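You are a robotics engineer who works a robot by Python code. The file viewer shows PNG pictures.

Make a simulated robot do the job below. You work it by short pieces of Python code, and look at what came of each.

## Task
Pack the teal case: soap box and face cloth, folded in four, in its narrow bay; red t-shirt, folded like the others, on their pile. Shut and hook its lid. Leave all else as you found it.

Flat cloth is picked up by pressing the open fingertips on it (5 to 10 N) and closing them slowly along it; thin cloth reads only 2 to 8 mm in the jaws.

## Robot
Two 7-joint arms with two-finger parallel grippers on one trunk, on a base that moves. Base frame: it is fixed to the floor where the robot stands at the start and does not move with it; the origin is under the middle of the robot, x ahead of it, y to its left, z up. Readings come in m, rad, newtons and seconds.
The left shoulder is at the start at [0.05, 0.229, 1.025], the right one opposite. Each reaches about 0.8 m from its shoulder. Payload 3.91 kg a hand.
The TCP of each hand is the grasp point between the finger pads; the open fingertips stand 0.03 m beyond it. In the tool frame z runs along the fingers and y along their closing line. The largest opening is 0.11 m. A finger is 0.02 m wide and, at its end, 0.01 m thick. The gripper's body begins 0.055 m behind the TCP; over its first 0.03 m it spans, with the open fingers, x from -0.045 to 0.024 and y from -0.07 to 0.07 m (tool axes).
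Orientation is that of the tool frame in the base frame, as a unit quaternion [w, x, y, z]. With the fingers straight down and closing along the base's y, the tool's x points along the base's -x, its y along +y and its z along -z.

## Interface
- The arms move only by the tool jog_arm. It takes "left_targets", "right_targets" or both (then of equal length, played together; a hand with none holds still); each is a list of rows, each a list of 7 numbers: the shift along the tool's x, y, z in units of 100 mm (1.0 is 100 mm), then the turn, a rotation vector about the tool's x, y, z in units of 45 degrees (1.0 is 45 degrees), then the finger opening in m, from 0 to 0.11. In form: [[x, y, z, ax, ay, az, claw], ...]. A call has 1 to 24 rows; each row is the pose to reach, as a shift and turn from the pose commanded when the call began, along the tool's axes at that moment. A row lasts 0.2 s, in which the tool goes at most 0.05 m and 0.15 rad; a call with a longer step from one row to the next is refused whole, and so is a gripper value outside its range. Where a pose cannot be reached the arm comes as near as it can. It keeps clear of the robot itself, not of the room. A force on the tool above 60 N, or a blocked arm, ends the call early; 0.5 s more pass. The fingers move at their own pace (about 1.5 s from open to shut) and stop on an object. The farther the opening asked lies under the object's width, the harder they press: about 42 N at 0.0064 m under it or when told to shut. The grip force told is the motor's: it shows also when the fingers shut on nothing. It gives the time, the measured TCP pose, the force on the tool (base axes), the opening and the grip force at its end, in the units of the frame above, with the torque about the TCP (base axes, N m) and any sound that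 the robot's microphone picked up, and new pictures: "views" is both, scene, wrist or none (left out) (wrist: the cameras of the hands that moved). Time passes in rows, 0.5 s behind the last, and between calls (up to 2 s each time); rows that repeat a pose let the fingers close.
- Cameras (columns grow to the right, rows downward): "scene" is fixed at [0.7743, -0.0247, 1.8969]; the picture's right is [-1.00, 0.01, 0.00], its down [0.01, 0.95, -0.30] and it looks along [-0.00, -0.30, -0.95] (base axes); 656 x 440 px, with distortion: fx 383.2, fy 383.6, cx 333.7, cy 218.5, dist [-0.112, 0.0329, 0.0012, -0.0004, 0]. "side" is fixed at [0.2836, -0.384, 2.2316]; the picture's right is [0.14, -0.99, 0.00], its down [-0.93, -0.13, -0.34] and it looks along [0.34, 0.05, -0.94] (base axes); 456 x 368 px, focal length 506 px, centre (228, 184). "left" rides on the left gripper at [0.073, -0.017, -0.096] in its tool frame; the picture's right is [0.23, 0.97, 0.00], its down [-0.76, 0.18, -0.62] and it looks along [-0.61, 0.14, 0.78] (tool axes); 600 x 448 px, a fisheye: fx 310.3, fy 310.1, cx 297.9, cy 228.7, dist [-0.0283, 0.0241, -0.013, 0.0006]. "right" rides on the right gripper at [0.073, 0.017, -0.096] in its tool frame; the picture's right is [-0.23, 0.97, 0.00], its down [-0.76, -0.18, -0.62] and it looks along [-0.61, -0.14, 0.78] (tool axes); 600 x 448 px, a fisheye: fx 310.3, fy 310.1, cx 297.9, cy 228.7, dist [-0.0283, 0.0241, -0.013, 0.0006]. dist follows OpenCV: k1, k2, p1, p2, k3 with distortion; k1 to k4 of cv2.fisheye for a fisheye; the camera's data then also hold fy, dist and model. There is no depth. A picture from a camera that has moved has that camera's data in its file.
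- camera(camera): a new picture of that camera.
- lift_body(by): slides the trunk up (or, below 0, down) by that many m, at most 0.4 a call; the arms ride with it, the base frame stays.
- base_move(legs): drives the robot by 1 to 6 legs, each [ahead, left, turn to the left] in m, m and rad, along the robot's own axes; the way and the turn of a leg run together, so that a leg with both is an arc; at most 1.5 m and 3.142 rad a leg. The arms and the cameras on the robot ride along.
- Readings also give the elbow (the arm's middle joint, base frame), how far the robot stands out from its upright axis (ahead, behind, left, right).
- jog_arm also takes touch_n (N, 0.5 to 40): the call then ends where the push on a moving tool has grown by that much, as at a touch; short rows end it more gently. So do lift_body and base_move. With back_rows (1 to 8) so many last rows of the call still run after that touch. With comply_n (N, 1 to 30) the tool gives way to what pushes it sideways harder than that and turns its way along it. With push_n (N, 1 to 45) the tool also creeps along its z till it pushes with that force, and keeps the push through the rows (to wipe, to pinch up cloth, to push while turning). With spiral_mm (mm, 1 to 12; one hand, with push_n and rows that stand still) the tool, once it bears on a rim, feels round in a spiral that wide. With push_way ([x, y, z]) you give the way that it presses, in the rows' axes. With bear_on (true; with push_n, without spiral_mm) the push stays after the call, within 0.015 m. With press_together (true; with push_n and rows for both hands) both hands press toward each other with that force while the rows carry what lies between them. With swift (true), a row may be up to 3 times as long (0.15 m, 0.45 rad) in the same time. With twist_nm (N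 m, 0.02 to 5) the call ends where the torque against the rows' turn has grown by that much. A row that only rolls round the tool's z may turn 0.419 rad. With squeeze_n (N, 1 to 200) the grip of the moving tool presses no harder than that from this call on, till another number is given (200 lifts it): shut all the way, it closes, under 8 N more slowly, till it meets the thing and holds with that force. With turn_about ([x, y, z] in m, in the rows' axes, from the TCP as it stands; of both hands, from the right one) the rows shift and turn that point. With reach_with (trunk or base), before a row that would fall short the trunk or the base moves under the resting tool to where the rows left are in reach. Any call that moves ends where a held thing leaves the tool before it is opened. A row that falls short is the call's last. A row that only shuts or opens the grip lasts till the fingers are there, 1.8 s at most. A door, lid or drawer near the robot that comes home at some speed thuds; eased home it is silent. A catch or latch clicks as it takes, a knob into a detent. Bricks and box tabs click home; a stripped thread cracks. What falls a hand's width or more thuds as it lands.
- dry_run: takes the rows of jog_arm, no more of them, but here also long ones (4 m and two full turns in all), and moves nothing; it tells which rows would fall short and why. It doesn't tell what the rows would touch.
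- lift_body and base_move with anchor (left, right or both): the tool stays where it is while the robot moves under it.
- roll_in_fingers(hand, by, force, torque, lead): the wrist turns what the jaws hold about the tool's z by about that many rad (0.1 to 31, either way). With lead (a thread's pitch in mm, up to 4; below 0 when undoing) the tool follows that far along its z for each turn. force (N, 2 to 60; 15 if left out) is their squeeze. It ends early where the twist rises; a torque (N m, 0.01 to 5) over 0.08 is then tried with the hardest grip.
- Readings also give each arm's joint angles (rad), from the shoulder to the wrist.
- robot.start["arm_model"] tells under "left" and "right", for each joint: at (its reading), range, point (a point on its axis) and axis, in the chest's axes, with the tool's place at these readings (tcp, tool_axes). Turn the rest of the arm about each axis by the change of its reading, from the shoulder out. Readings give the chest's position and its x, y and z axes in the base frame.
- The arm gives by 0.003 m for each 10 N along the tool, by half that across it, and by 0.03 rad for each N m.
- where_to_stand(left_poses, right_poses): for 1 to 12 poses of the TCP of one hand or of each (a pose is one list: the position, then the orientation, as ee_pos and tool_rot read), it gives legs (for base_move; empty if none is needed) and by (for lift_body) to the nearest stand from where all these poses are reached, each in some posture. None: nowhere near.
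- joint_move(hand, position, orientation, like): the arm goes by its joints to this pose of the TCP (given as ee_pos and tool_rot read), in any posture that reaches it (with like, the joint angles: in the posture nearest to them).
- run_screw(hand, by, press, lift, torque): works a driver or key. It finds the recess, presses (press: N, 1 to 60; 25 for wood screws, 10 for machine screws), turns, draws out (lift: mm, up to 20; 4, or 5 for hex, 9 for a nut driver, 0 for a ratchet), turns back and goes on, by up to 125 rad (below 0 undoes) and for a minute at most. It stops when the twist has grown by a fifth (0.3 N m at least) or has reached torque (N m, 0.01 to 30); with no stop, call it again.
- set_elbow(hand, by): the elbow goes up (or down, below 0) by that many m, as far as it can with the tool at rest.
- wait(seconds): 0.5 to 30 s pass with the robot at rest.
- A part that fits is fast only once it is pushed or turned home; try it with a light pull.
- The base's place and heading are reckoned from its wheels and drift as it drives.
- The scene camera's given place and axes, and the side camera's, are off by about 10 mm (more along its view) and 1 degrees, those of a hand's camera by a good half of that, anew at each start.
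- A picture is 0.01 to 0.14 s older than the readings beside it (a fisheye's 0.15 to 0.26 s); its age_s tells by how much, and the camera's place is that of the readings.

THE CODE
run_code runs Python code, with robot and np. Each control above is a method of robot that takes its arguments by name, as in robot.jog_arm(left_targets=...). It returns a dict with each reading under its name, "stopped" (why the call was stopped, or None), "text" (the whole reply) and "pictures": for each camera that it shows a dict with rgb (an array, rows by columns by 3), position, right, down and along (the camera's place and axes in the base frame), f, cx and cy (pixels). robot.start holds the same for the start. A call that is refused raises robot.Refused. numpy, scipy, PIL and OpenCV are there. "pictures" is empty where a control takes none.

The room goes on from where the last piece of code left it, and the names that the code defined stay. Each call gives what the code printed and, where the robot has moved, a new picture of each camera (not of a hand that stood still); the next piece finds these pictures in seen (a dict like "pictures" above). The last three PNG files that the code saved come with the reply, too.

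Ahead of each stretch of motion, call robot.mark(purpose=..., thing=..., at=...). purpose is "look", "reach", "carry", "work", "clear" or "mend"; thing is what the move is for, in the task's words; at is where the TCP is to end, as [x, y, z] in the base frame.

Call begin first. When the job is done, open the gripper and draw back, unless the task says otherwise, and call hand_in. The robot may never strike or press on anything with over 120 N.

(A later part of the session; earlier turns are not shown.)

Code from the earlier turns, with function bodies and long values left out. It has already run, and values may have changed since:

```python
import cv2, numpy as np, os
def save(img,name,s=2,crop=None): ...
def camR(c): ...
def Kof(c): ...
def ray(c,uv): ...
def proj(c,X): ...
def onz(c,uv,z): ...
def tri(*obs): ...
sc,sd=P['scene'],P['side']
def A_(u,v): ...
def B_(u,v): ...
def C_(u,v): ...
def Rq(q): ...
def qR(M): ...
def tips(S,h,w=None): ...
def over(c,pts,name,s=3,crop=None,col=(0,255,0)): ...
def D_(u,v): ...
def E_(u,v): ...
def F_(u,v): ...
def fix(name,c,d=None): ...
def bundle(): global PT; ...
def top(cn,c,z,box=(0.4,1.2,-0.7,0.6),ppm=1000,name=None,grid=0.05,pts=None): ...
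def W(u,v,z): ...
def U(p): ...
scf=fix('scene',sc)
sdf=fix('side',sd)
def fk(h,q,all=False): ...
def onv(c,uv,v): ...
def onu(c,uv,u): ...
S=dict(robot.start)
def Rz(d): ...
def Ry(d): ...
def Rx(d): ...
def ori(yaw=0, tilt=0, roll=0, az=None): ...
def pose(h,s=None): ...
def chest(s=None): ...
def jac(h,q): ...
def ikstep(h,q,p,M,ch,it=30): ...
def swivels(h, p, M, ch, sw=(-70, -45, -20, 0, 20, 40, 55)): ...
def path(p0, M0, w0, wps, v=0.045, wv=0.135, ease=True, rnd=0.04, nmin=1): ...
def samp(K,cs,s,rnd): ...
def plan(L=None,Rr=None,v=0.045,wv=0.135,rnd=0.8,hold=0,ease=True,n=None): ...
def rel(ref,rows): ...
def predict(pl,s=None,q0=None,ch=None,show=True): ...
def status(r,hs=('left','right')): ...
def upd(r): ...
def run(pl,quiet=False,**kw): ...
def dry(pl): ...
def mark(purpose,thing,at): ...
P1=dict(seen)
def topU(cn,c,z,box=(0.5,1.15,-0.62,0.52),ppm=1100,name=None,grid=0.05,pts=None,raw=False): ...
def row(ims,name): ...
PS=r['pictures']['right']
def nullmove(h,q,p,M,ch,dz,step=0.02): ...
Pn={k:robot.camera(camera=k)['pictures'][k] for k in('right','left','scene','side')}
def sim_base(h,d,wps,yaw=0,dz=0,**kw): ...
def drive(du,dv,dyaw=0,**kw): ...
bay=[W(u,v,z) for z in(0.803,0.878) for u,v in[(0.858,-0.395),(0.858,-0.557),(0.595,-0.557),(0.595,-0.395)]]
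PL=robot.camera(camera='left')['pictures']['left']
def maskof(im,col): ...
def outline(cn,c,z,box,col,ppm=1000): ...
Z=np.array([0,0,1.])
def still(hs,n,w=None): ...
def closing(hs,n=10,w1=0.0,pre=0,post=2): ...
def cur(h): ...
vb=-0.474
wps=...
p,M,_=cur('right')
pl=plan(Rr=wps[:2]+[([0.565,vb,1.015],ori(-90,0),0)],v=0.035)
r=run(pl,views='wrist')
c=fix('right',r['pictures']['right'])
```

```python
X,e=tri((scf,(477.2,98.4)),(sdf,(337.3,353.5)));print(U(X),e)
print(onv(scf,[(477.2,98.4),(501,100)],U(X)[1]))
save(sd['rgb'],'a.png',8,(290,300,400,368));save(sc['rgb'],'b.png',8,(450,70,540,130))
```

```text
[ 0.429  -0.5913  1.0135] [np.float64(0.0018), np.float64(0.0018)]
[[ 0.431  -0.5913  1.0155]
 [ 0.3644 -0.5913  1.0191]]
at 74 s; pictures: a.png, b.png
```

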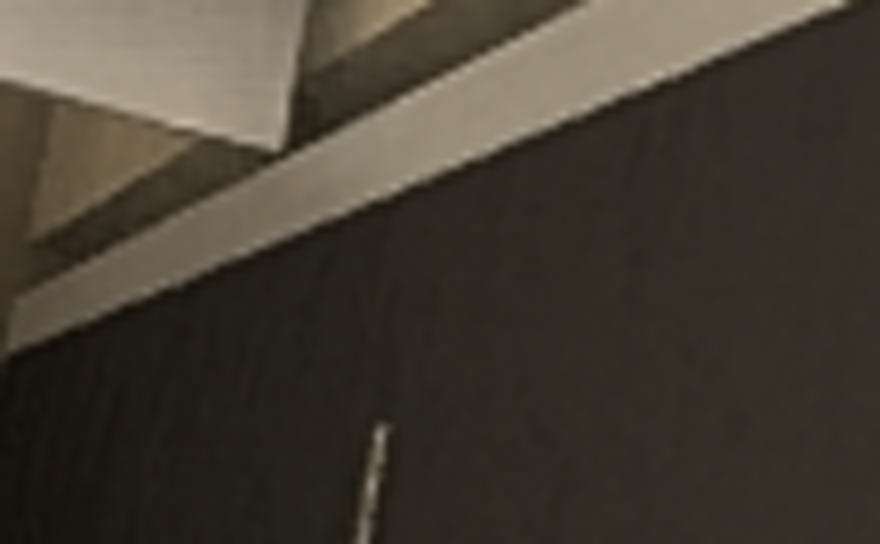

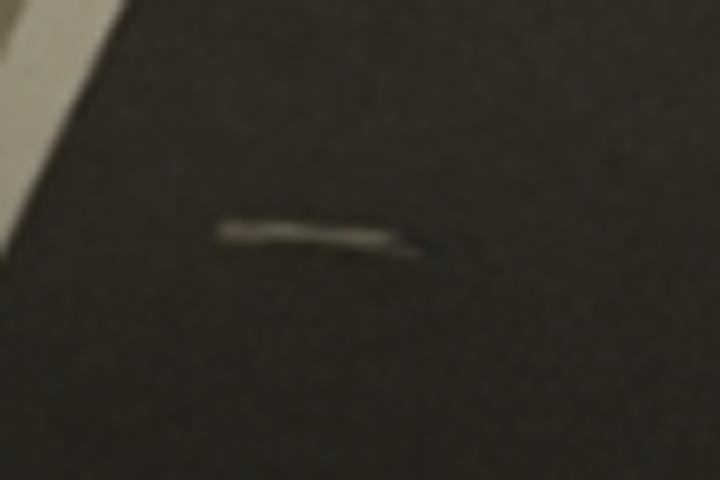

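```python
M9=ori(-90,0);vb=-0.476
pl=plan(Rr=[([0.528,vb,1.012],M9,0),([0.532,vb,0.982],M9,0),([0.61,vb,0.965],M9,0),([0.655,vb,0.90],M9,0),([0.69,vb,0.865],M9,0),([0.732,vb,0.855],M9,0)],v=0.018,rnd=0.6);predict(pl)
r=run(pl,views='wrist')
save(r['pictures']['right']['rgb'],'a.png',2)
```

```text
right pred n=19 err 0.0002 elbow v[-0.470 -0.371] zmin 1.14 end [ 0.468 -0.371  1.143] q [ 1.4   0.56 -1.94  0.53 -1.23  1.22 -1.88] margin [1.02 0.97 0.54 0.5  1.33 0.48 1.12]
  right p [ 0.7318 -0.4761  0.8559] z [-0.01 -0.   -1.  ] y [ 1.   -0.   -0.01] F [-0.3 -0.2  0.3] w 0.0075 g 35.1 elb [ 0.468 -0.372  1.142] q [ 1.4   0.57 -1.93  0.54 -1.26  1.23 -1.87]
  t 78.2 stopped: None ["right joints allow a turn about the tool's z of: [4.887, -1.047]"]
at 78 s; pictures: scene, right, side, a.png
```

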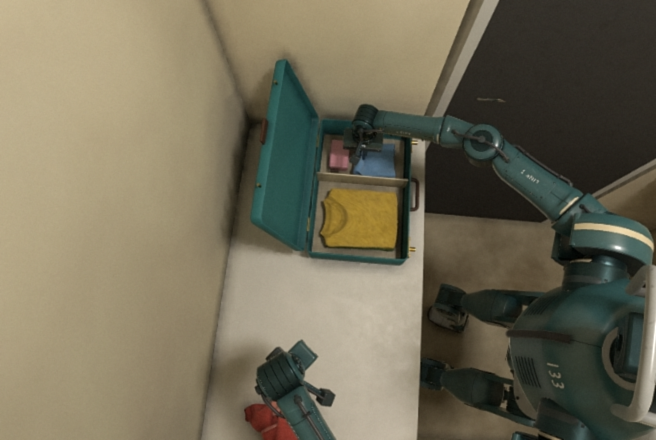

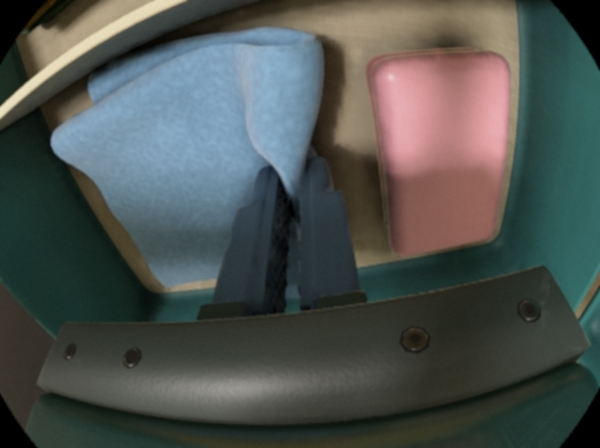

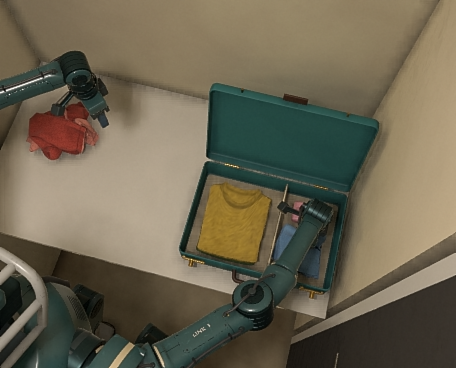

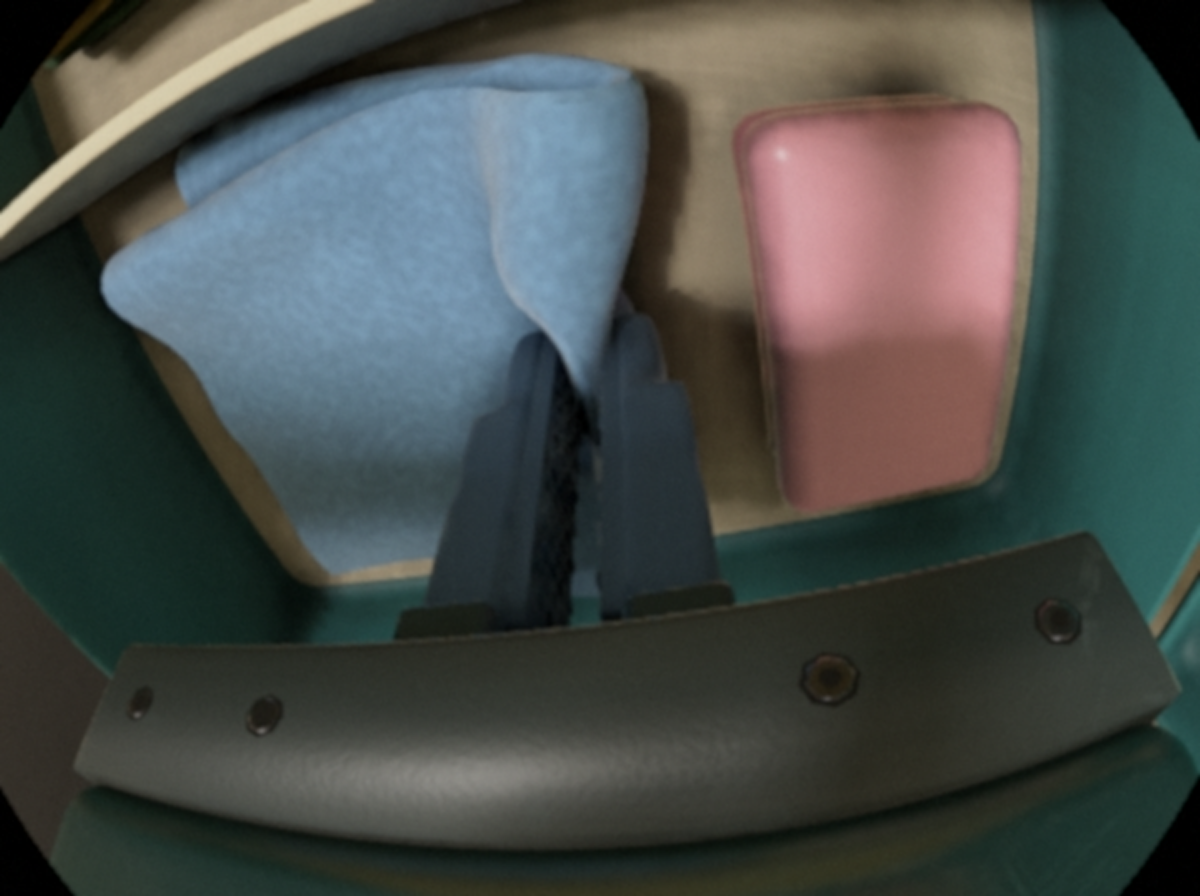

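```python
p=cur('right')[0]
mark('clear','face cloth',p+[-0.02,0.02,0.12])
r=run(plan(Rr=[(p+[0,0,0.006],M9,0.04)],n=3,ease=False),quiet=True)
r=run(plan(Rr=[(p+[0,0,0.06],M9,0.045),(p+[-0.02,0.03,0.13],M9,0.05)],v=0.035),views='wrist')
box=(0.57,0.88,-0.59,-0.37)
row([topU('right',r['pictures']['right'],0.815,box,2500,grid=0.02),topU('scene',robot.camera(camera='scene')['pictures']['scene'],0.815,box,2500,grid=0.02)],'a.png')
```

```text
right p [ 0.7113 -0.4458  0.9859] z [ 0. -0. -1.] y [ 1. -0.  0.] F [ 0.3 -0.2  0.2] w 0.0491 g 0.0 elb [ 0.416 -0.417  1.227] q [ 1.74  0.79 -1.98  1.06 -1.32  1.38 -1.6 ]
  t 80.6 stopped: None ["right joints allow a turn about the tool's z of: [4.712, -1.396]"]
at 81 s; pictures: scene, right, side, a.png
```

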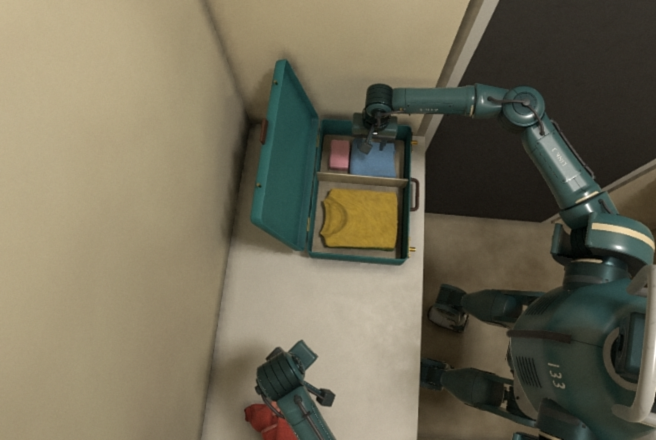

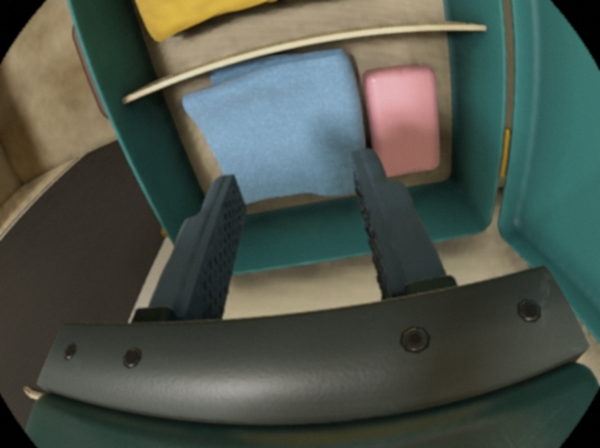

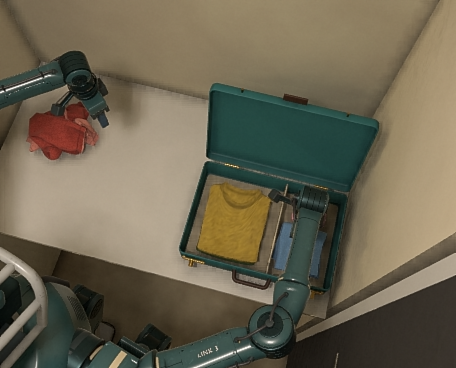

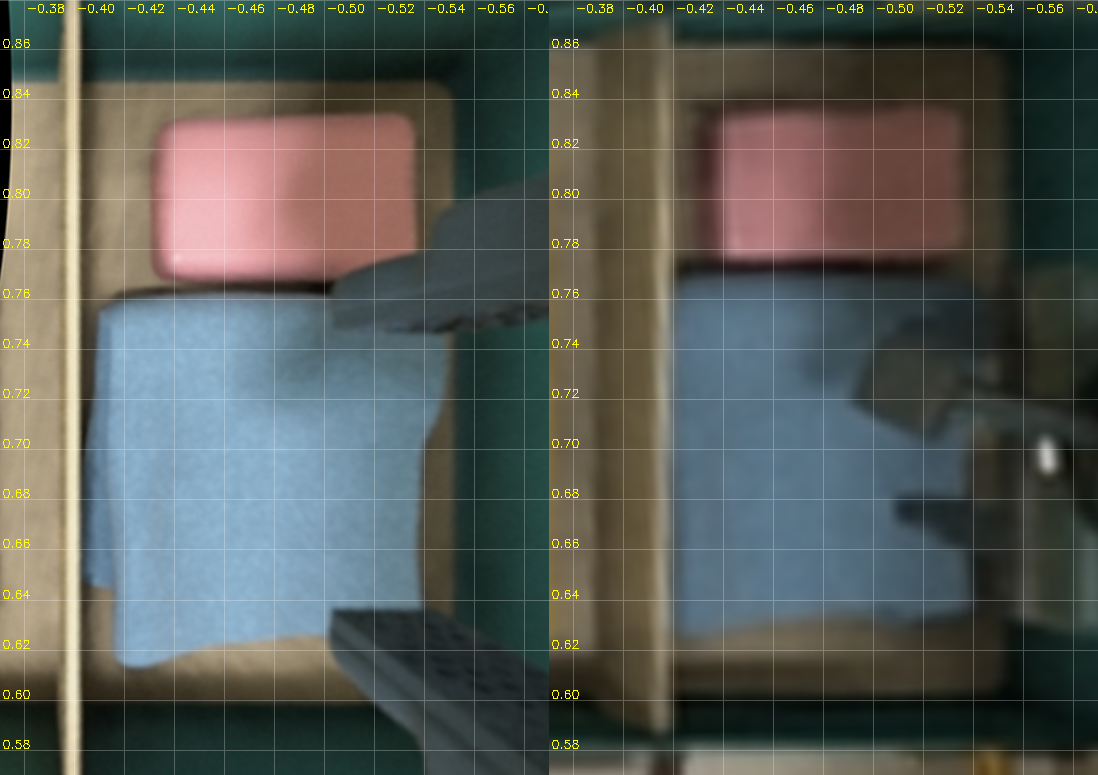

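```python
PL2=robot.camera(camera='left')['pictures']['left']
def enh(img,g=0.7):
    return (255*(img/255.)**g).astype(np.uint8)
save(enh(PL2['rgb']),'a.png',6,(345,0,545,150))
im1=cv2.resize(enh(PS['rgb'][85:270,450:600]),None,fx=5,fy=5,interpolation=cv2.INTER_CUBIC)
im2=cv2.resize(enh(Pn['right']['rgb'][125:310,450:600]),None,fx=5,fy=5,interpolation=cv2.INTER_CUBIC)
row([im1,im2],'b.png')
box=(0.76,1.04,0.19,0.48)
row([topU('left',PL,0.82,box,2400,grid=0.02),topU('left',P1['left'],0.82,box,2400,grid=0.02)],'c.png')
```

```text
at 81 s; pictures: a.png, b.png, c.png
```

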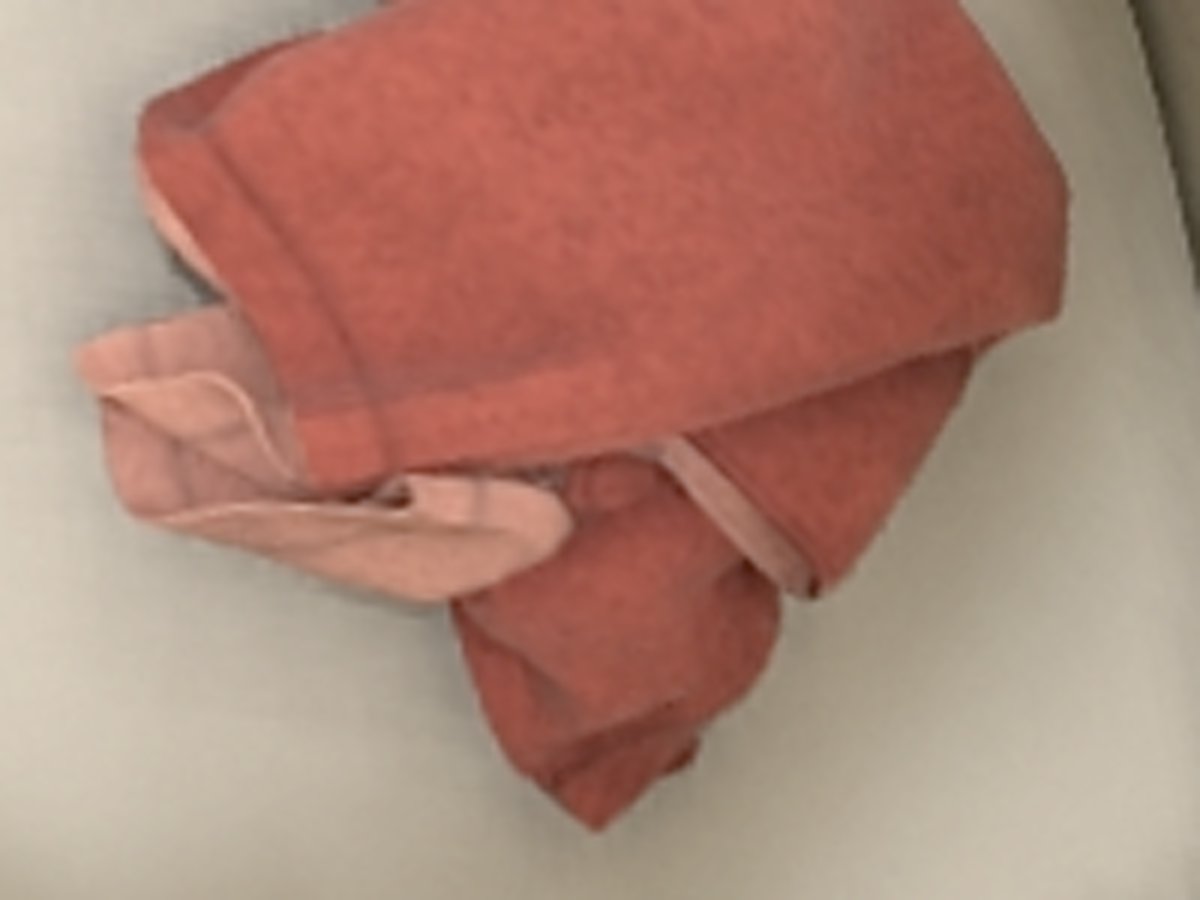

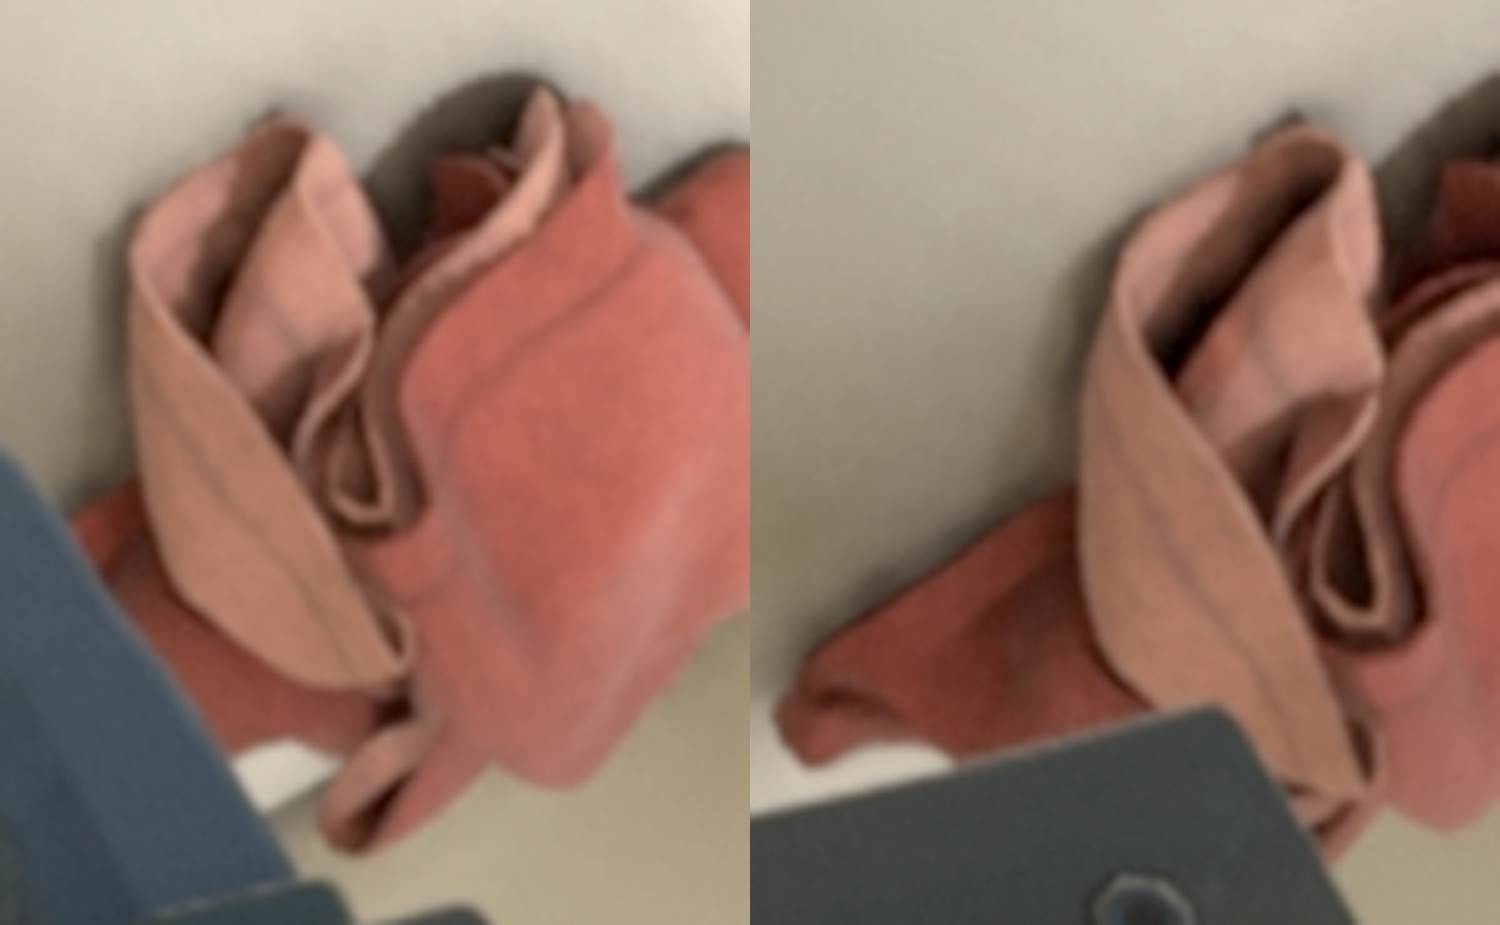

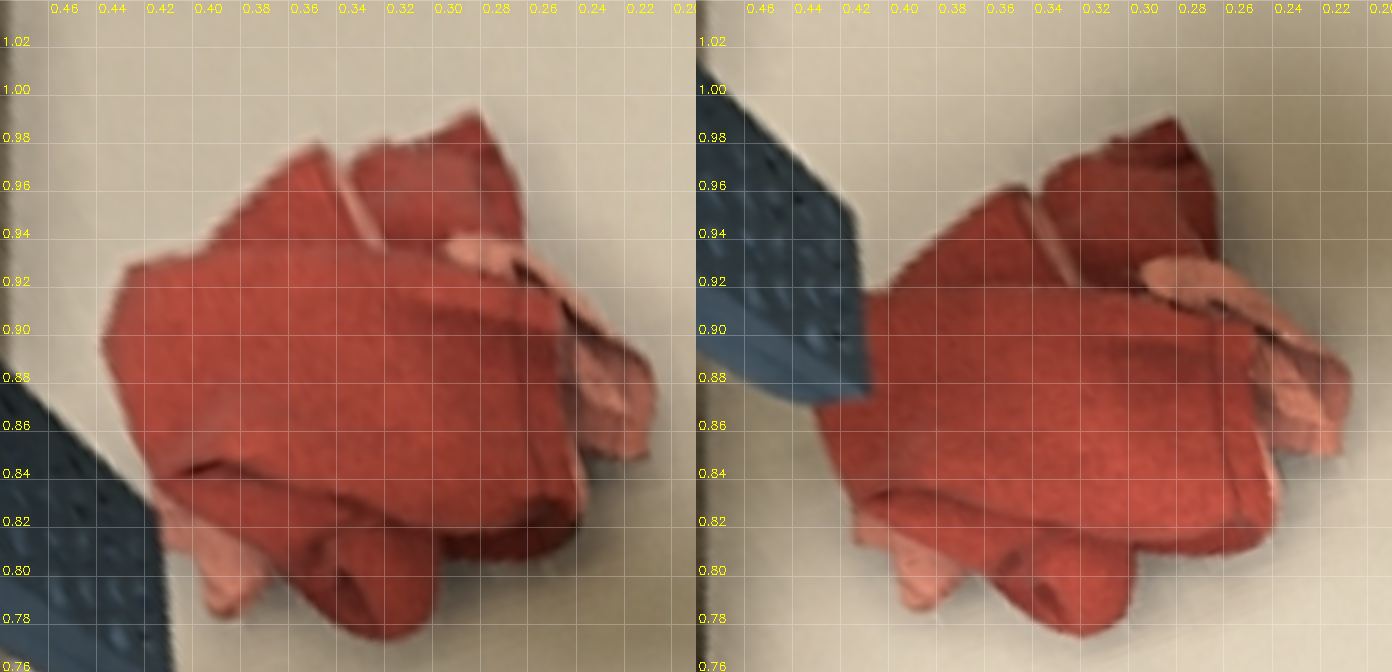

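```python
pl=plan(L=[([0.945,0.28,0.965],ori(0,18),0.06)],Rr=[([0.66,-0.30,1.05],ori(-45,10),0.06),([0.62,-0.10,1.06],ori(20,25),0.06)]);q=predict(pl);dry(pl)
print(swivels('left',np.array([0.97,0.29,0.835]),ori(0,18),chest()))
```

```text
left pred n=16 err 0.0002 elbow v[0.369 0.429] zmin 1.20 end [0.632 0.429 1.204] q [ 1.63  0.8  -1.86  1.17  1.51 -1.11  0.66] margin [1.15 0.98 0.71 1.13 1.08 0.43 2.34]
right pred n=16 err 0.0000 elbow v[-0.431 -0.398] zmin 1.23 end [ 0.424 -0.398  1.285] q [ 1.96  0.71 -1.85  2.24 -1.71  1.12 -2.15] margin [0.98 1.11 0.57 0.28 1.15 0.6  0.85]
left dry: every row is in reach
right dry: every row is in reach
L=0.582 -70:(0.61 0.32 1.02|71) -45:(0.62 0.35 1.04|68) -20:(0.63 0.37 1.07|62) 0:(0.64 0.38 1.10|56) 20:(0.65 0.37 1.13|50) 40:(0.66 0.36 1.16|44) 55:(0.66 0.34 1.18|40)
at 81 s; pictures: scene, side
```

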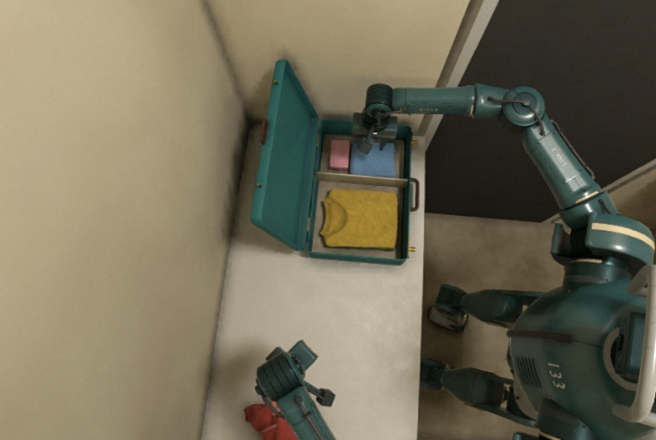

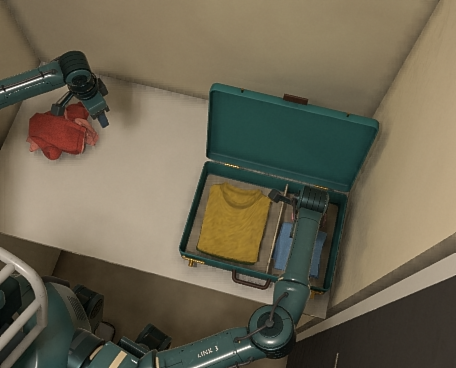

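```python
mark('clear','face cloth',[0.63,-0.15,1.07])
r=run(plan(Rr=[([0.66,-0.32,1.05],ori(-50,8),0.06),([0.63,-0.17,1.07],ori(0,20),0.06)]),quiet=True)
mark('reach','red t-shirt',[0.95,0.28,0.96])
r=drive(0.065,-0.10,16)
pl=plan(L=[([0.952,0.283,0.955],ori(0,14),0.06)]);predict(pl)
r=run(pl,views='wrist');status(r,['right'])
PL3=r['pictures']['left']
save(enh(PL3['rgb']),'a.png',4,(140,0,460,240))
topU('left',PL3,0.815,(0.88,1.03,0.21,0.39),5000,'b.png',0.02);
```

```text
base [ 0.317 -0.023  1.197] head 1.9 None
left pred n=5 err 0.0000 elbow v[0.370 0.376] zmin 1.19 end [0.624 0.37  1.194] q [ 1.58  0.58 -1.81  1.    1.61 -1.15  0.4 ] margin [1.17 0.98 0.75 0.96 1.1  0.47 2.61]
  left p [0.9524 0.2832 0.955 ] z [ 0.24 -0.   -0.97] y [ 0.  1. -0.] F [0.4 0.2 0.3] w 0.0587 g 0.2 elb [0.624 0.37  1.194] q [ 1.58  0.58 -1.81  0.99  1.62 -1.15  0.39]
  t 86.7 stopped: None ["left joints allow a turn about the tool's z of: [3.316, -2.618]"]
  right p [ 0.7462 -0.1537  1.0703] z [ 0.33  0.09 -0.94] y [-0.27  0.96 -0.  ] F [-0.1 -0.3  0.3] w 0.0601 g 0.1 elb [ 0.592 -0.455  1.285] q [ 2.    0.81 -1.86  2.16 -1.63  1.27 -2.03]
  t 86.7 stopped: None ["left joints allow a turn about the tool's z of: [3.316, -2.618]"]
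at 87 s; pictures: scene, right, left, side, a.png, b.png
```

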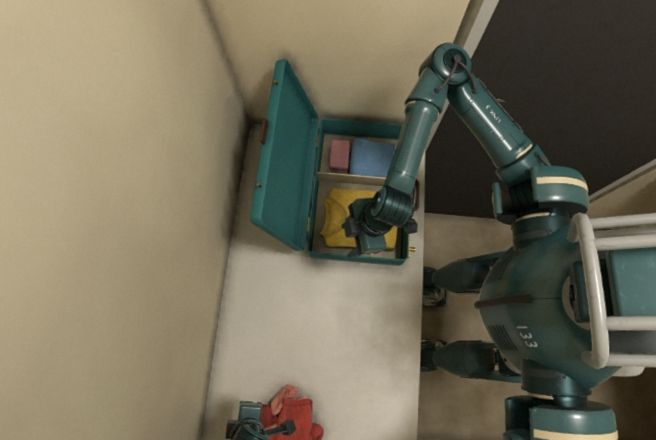

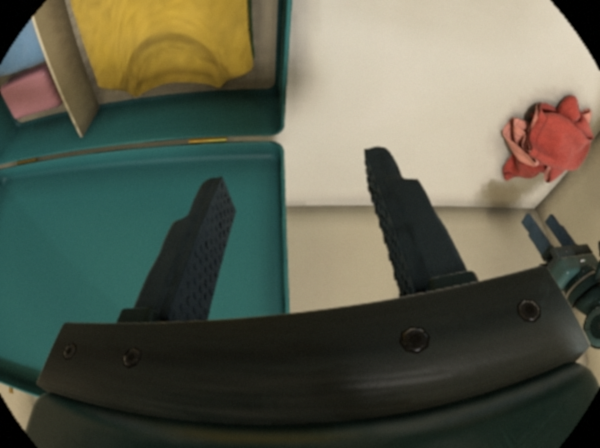

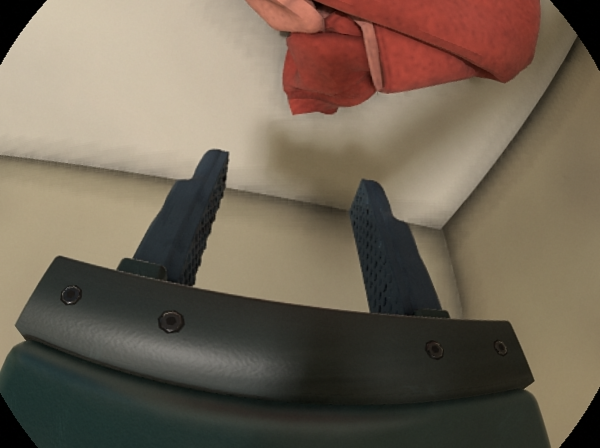

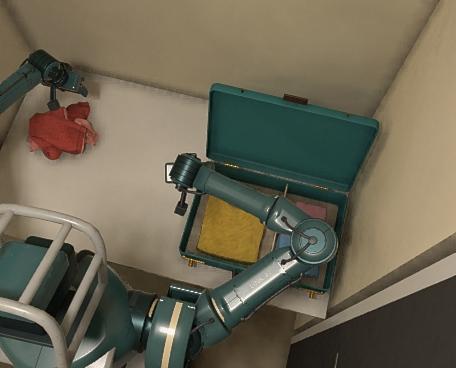

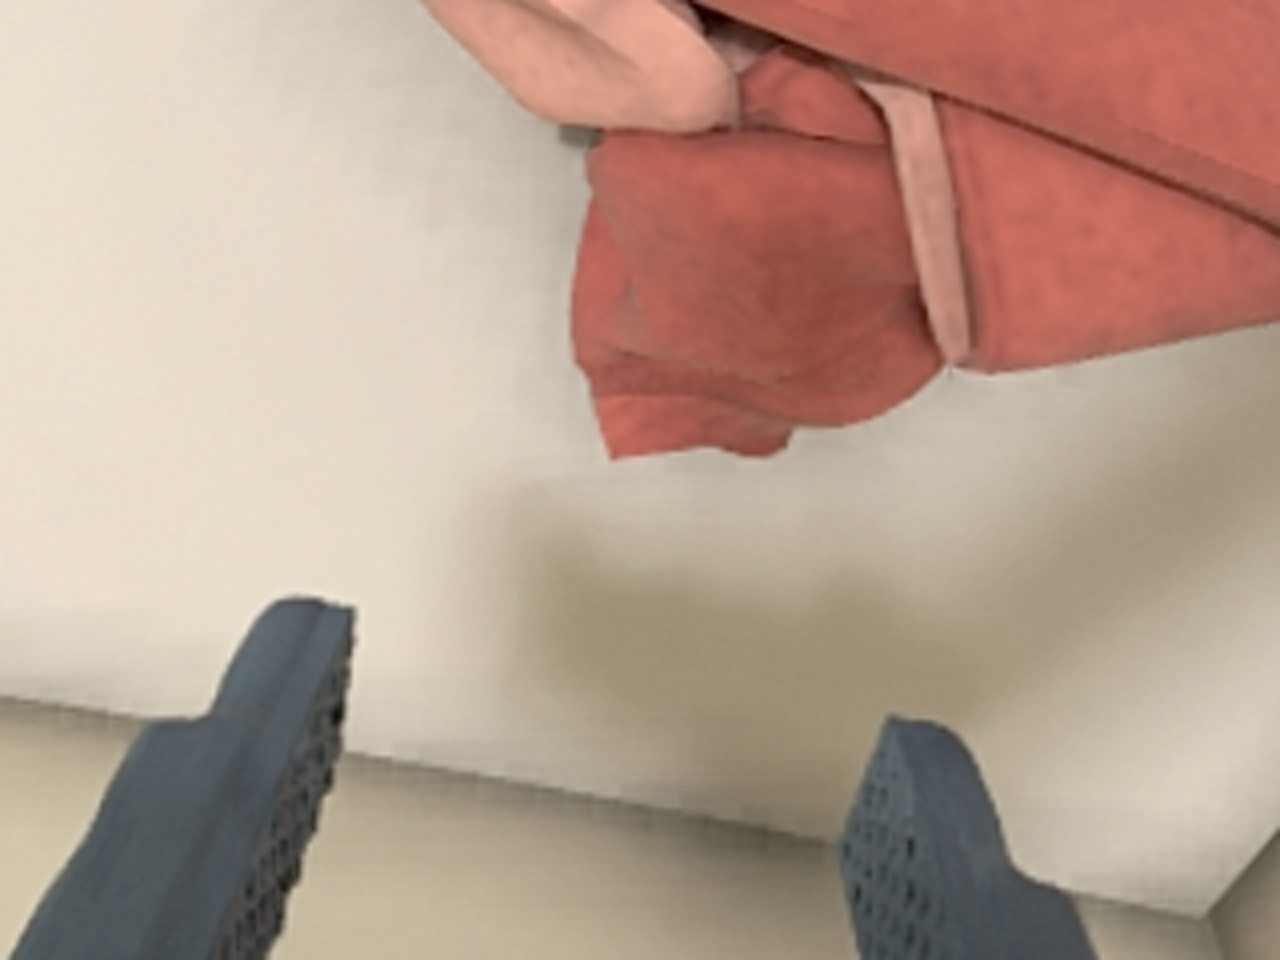

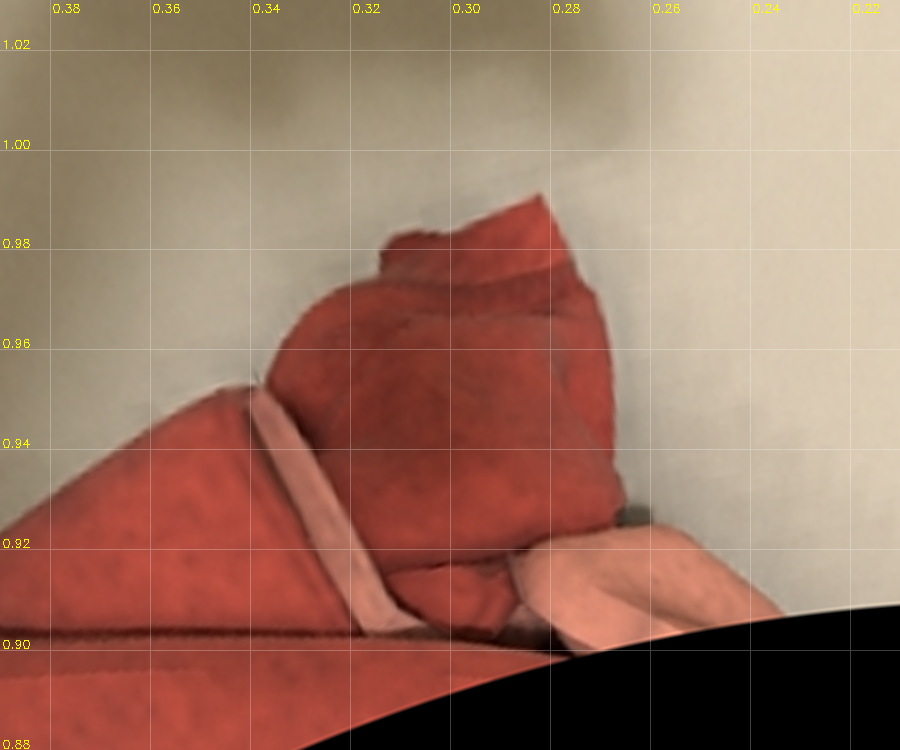

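```python
Ms=ori(0,12);s1=np.array([0.961,0.298,0.846])
mark('reach','red t-shirt',s1-0.01*Z)
pl=plan(L=[(s1+[-0.005,0,0.04],Ms,0.07),(s1,Ms,0.07)],v=0.03);predict(pl)
r=run(pl,quiet=True)
r=run(still(('left',),6),push_n=5,views='wrist');save(r['pictures']['left']['rgb'],'a.png',1)
r=run(closing(('left',),n=4,post=1),push_n=5,views='wrist')
```

```text
left pred n=5 err 0.0000 elbow v[0.327 0.368] zmin 1.13 end [0.639 0.327 1.13 ] q [ 1.36  0.43 -1.79  0.63  1.67 -1.02  0.19] margin [1.41 0.83 0.75 0.6  1.19 0.87 2.62]
  left p [0.964  0.2982 0.8339] z [ 0.21 -0.   -0.98] y [-0.  1. -0.] F [0.3 0.  0.3] w 0.0697 g 0.1 elb [0.64  0.315 1.118] q [ 1.31  0.39 -1.73  0.55  1.64 -1.02  0.14]
  t 89.7 stopped: None ["left joints allow a turn about the tool's z of: [3.142, -2.793]"]
  left p [0.9652 0.2981 0.8314] z [ 0.21 -0.   -0.98] y [ 0.  1. -0.] F [-0.6 -0.1  4.6] w 0.0068 g 9.9 elb [0.642 0.309 1.114] q [ 1.3   0.37 -1.7   0.51  1.63 -1.02  0.12]
  t 101.2 stopped: None ["left joints allow a turn about the tool's z of: [3.142, -2.793]"]
at 101 s; pictures: scene, left, side, a.png
```

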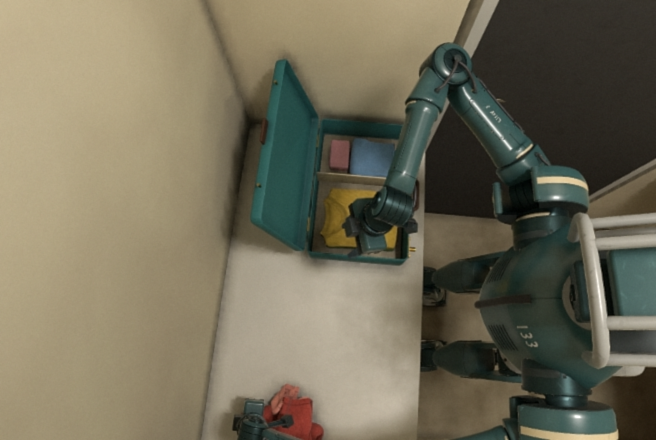

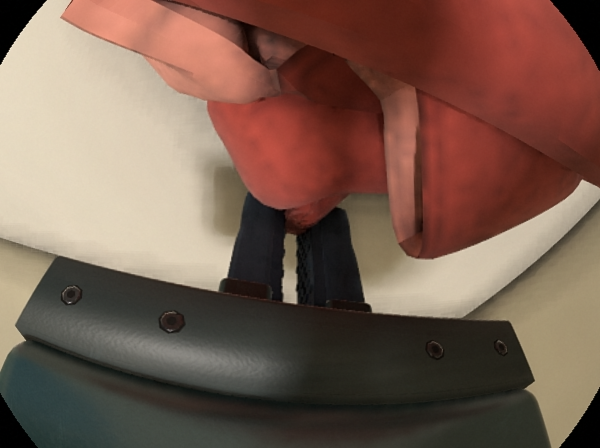

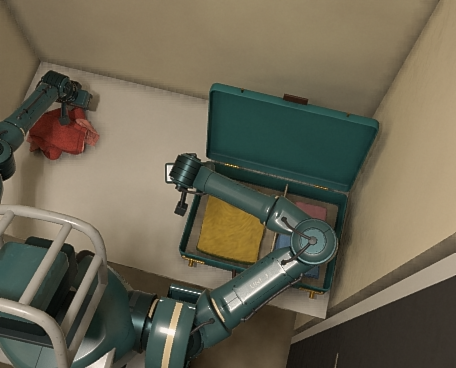

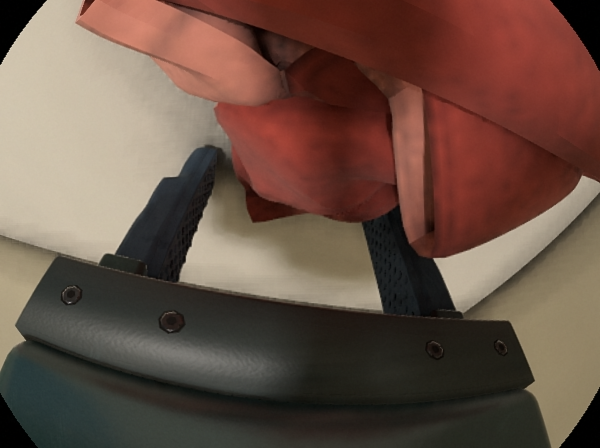

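```python
p=cur('left')[0]
top1=np.array([0.88,0.16,1.41])
mark('work','red t-shirt',top1)
pl=plan(L=[(p+[-0.01,0,0.08],Ms,0),([0.92,0.24,1.15],ori(0,28),0),(top1,ori(-5,50),0)],v=0.04);predict(pl);dry(pl)
r=run(pl,views='both')
PR=robot.camera(camera='right')['pictures']['right']
save(PR['rgb'],'a.png',2);save(r['pictures']['side']['rgb'],'b.png',5,(0,0,240,200))
```

```text
left pred n=17 err 0.0001 elbow v[0.324 0.407] zmin 1.13 end [0.565 0.361 1.37 ] q [ 2.25  0.56 -1.49  1.33  1.49 -1.45  0.69] margin [0.71 0.82 0.82 0.57 1.25 0.56 2.28]
left dry: every row is in reach
  left p [0.8817 0.1573 1.4096] z [ 0.76 -0.06 -0.65] y [0.08 1.   0.01] F [0.2 0.1 0.5] w 0.0068 g 8.4 elb [0.568 0.357 1.372] q [ 2.25  0.55 -1.49  1.32  1.48 -1.46  0.69]
  t 105.1 stopped: None ["left joints allow a turn about the tool's z of: [3.665, -2.269]"]
Traceback (most recent call last):
  File "code41", line 8, in <module>
    save(PR['rgb'],'a.png',2);save(r['pictures']['side']['rgb'],'b.png',5,(0,0,240,200))
                                   ~~~~~~~~~~~~~^^^^^^^^
KeyError: 'side'
at 106 s; pictures: scene, left, side, a.png
```

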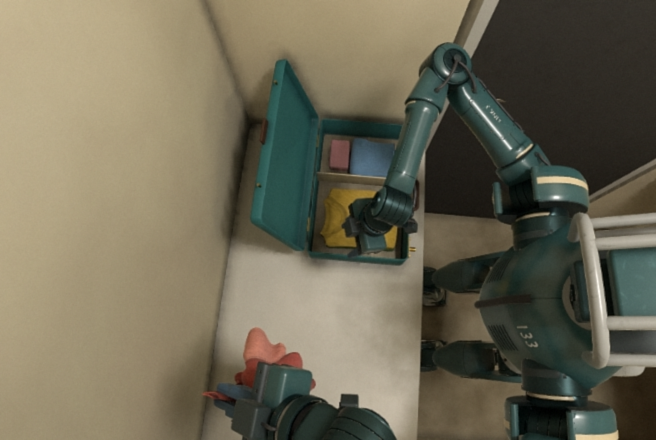

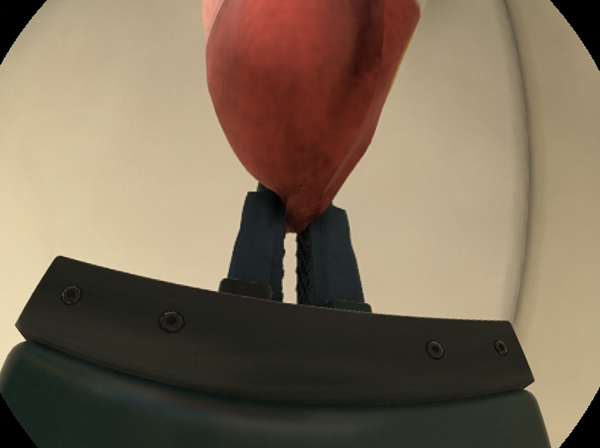

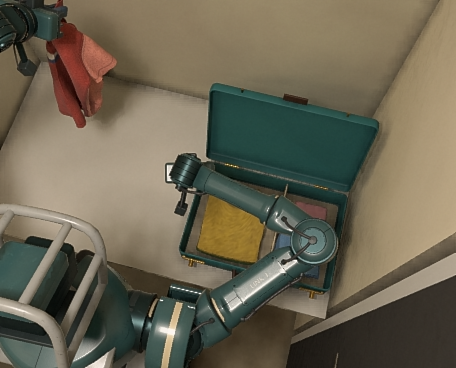

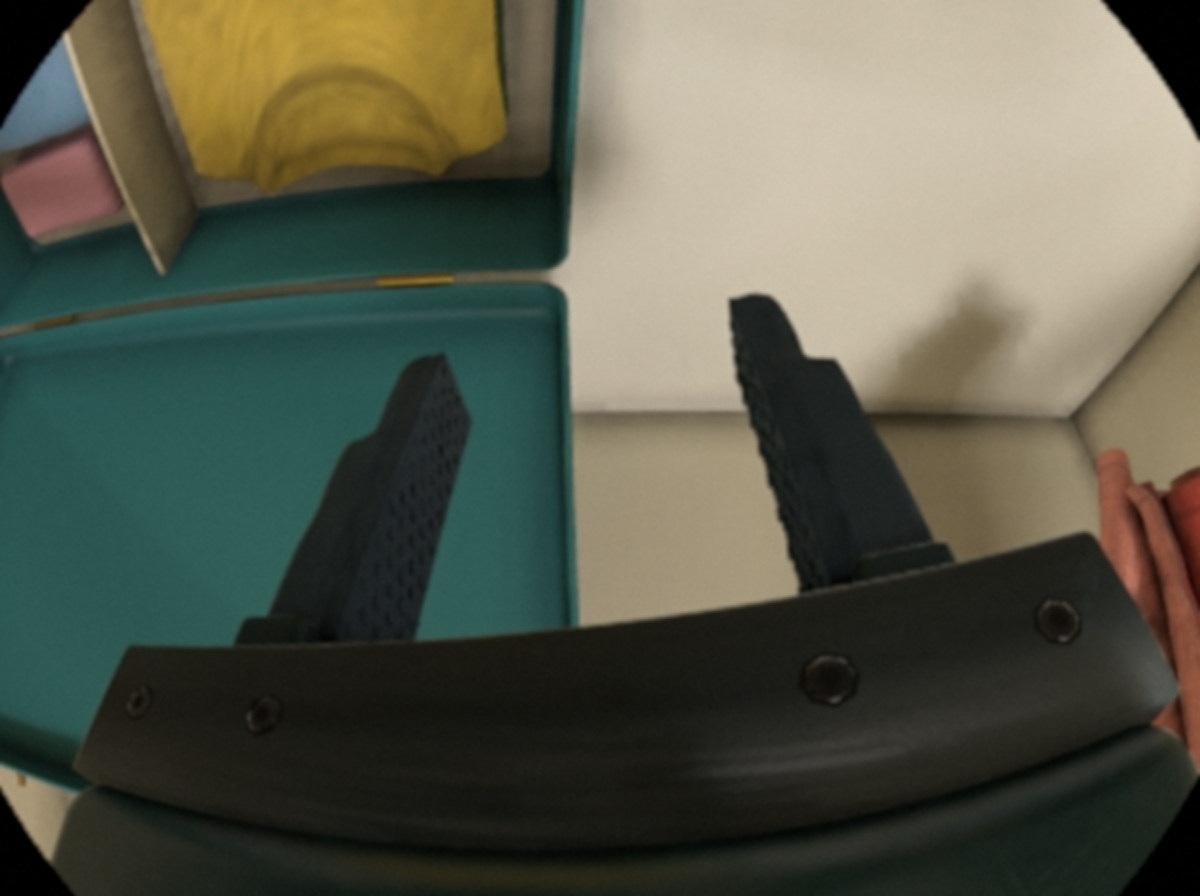

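```python
def cam(k): return robot.camera(camera=k)['pictures'][k]
Q={k:cam(k) for k in('side','scene')}
save(enh(Q['side']['rgb']),'a.png',7,(20,0,140,140));save(enh(Q['scene']['rgb']),'b.png',7,(190,310,340,440))
print(onu(fix('side',Q['side']),[(81,127),(66,24),(116,63)],0.89))
```

```text
[[0.89   0.2491 0.854 ]
 [0.89   0.1334 1.3762]
 [0.89   0.0484 1.2688]]
at 108 s; pictures: a.png, b.png
```

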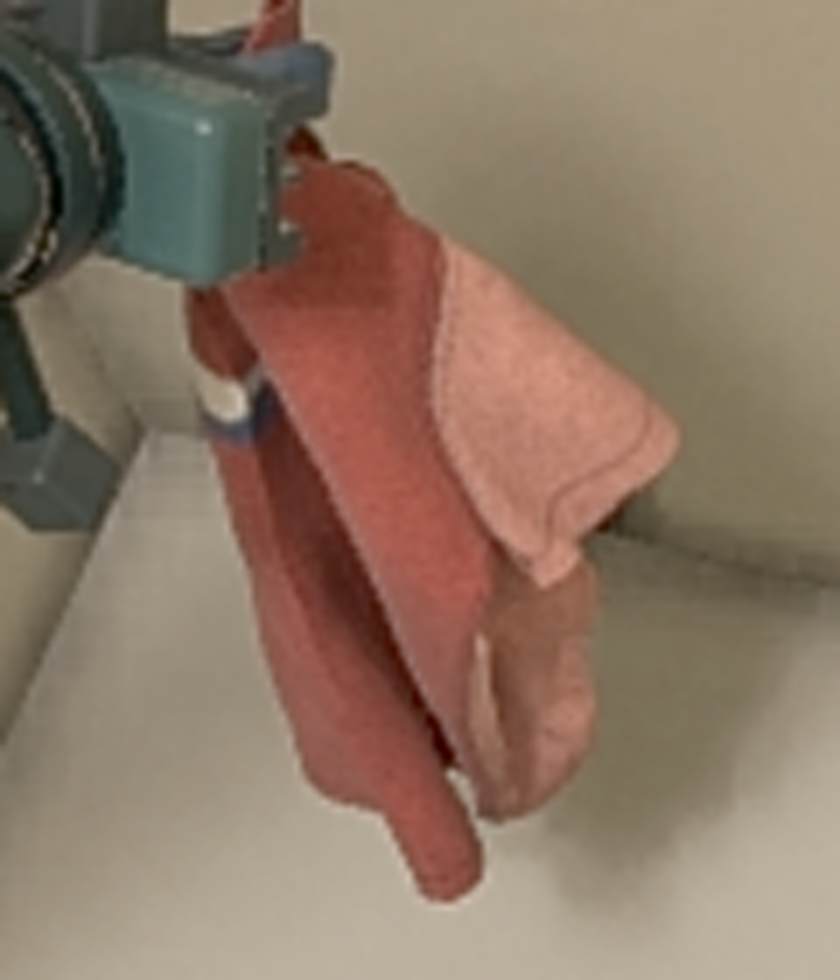

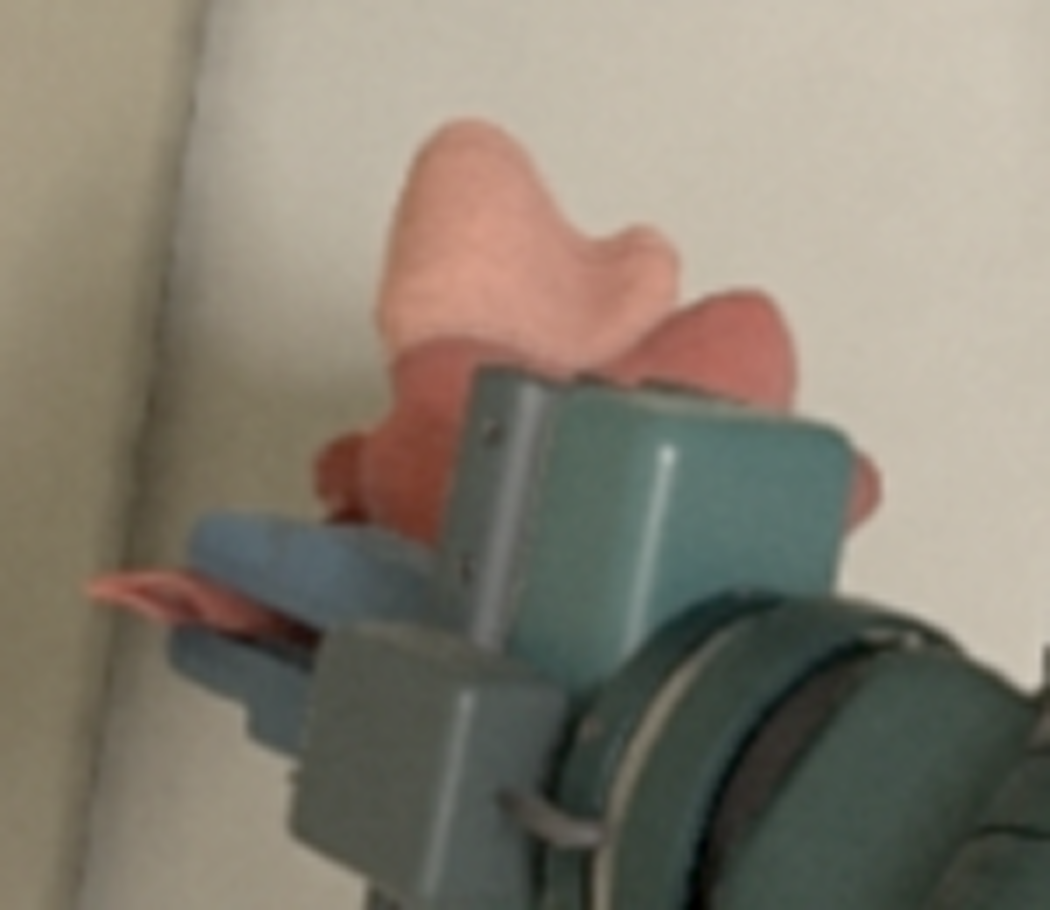

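```python
for tp,yw,tl in(([0.70,-0.13,1.18],80,68),([0.66,-0.10,1.18],65,65),([0.62,-0.08,1.18],55,65)):
    sim_base('right',[-0.14,0],[(tp,ori(yw,tl),0.06)])
print(S['trunk travel left (down, up)'])
```

```text
right pred n=12 err 0.2037 elbow v[-0.504 -0.371] zmin 1.04 end [ 0.471 -0.371  1.035] q [ 0.89  0.44 -0.21  1.66 -1.54  1.53 -2.98] margin [0.98 0.84 0.73 0.35 1.22 0.48 0.02]
right pred n=10 err 0.0664 elbow v[-0.502 -0.464] zmin 1.16 end [ 0.429 -0.491  1.16 ] q [ 1.31  0.97 -1.04  2.02 -1.46  0.79 -2.98] margin [0.97 1.25 0.73 0.32 1.17 0.8  0.02]
right pred n=9 err 0.0000 elbow v[-0.501 -0.462] zmin 1.25 end [ 0.411 -0.501  1.253] q [ 1.91  1.03 -1.7   2.27 -1.9   0.53 -2.52] margin [0.97 1.24 0.73 0.22 0.97 0.8  0.48]
[-0.417, 0.086]
at 108 s; pictures: none, as the robot has not moved
```

```python
mark('reach','red t-shirt',[0.62,-0.05,1.17])
r=drive(-0.14,0.03)
pl=plan(Rr=[([0.62,-0.05,1.17],ori(52,64),0.07)]);predict(pl);dry(pl)
r=run(pl,views='wrist');status(r,['left'])
PR=r['pictures']['right'];save(enh(PR['rgb']),'a.png',3,(100,0,500,330))
Q={k:cam(k) for k in('side','scene')}
save(enh(Q['side']['rgb']),'b.png',6,(0,50,150,210))
```

```text
base [0.181 0.005 1.197] head 1.7 None
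right pred n=9 err 0.0002 elbow v[-0.469 -0.430] zmin 1.25 end [ 0.418 -0.469  1.253] q [ 1.9   1.01 -1.72  2.3  -2.04  0.58 -2.36] margin [0.97 1.22 0.72 0.2  0.83 0.77 0.64]
right dry: every row is in reach
  right p [ 0.6198 -0.0504  1.1713] z [ 0.55  0.71 -0.44] y [-0.79  0.61 -0.  ] F [-0.2 -0.8  0.2] w 0.0708 g 0.1 elb [ 0.417 -0.468  1.254] q [ 1.9   1.01 -1.71  2.3  -2.02  0.59 -2.37]
  t 112.2 stopped: None ["right joints allow a turn about the tool's z of: [6.283, -1.745]"]
  left p [0.7464 0.1851 1.4098] z [ 0.76 -0.06 -0.65] y [0.08 1.   0.  ] F [0.4 0.2 0. ] w 0.0068 g 8.7 elb [0.433 0.386 1.372] q [ 2.25  0.55 -1.49  1.32  1.48 -1.46  0.69]
  t 112.2 stopped: None ["right joints allow a turn about the tool's z of: [6.283, -1.745]"]
at 113 s; pictures: scene, right, left, side, a.png, b.png
```

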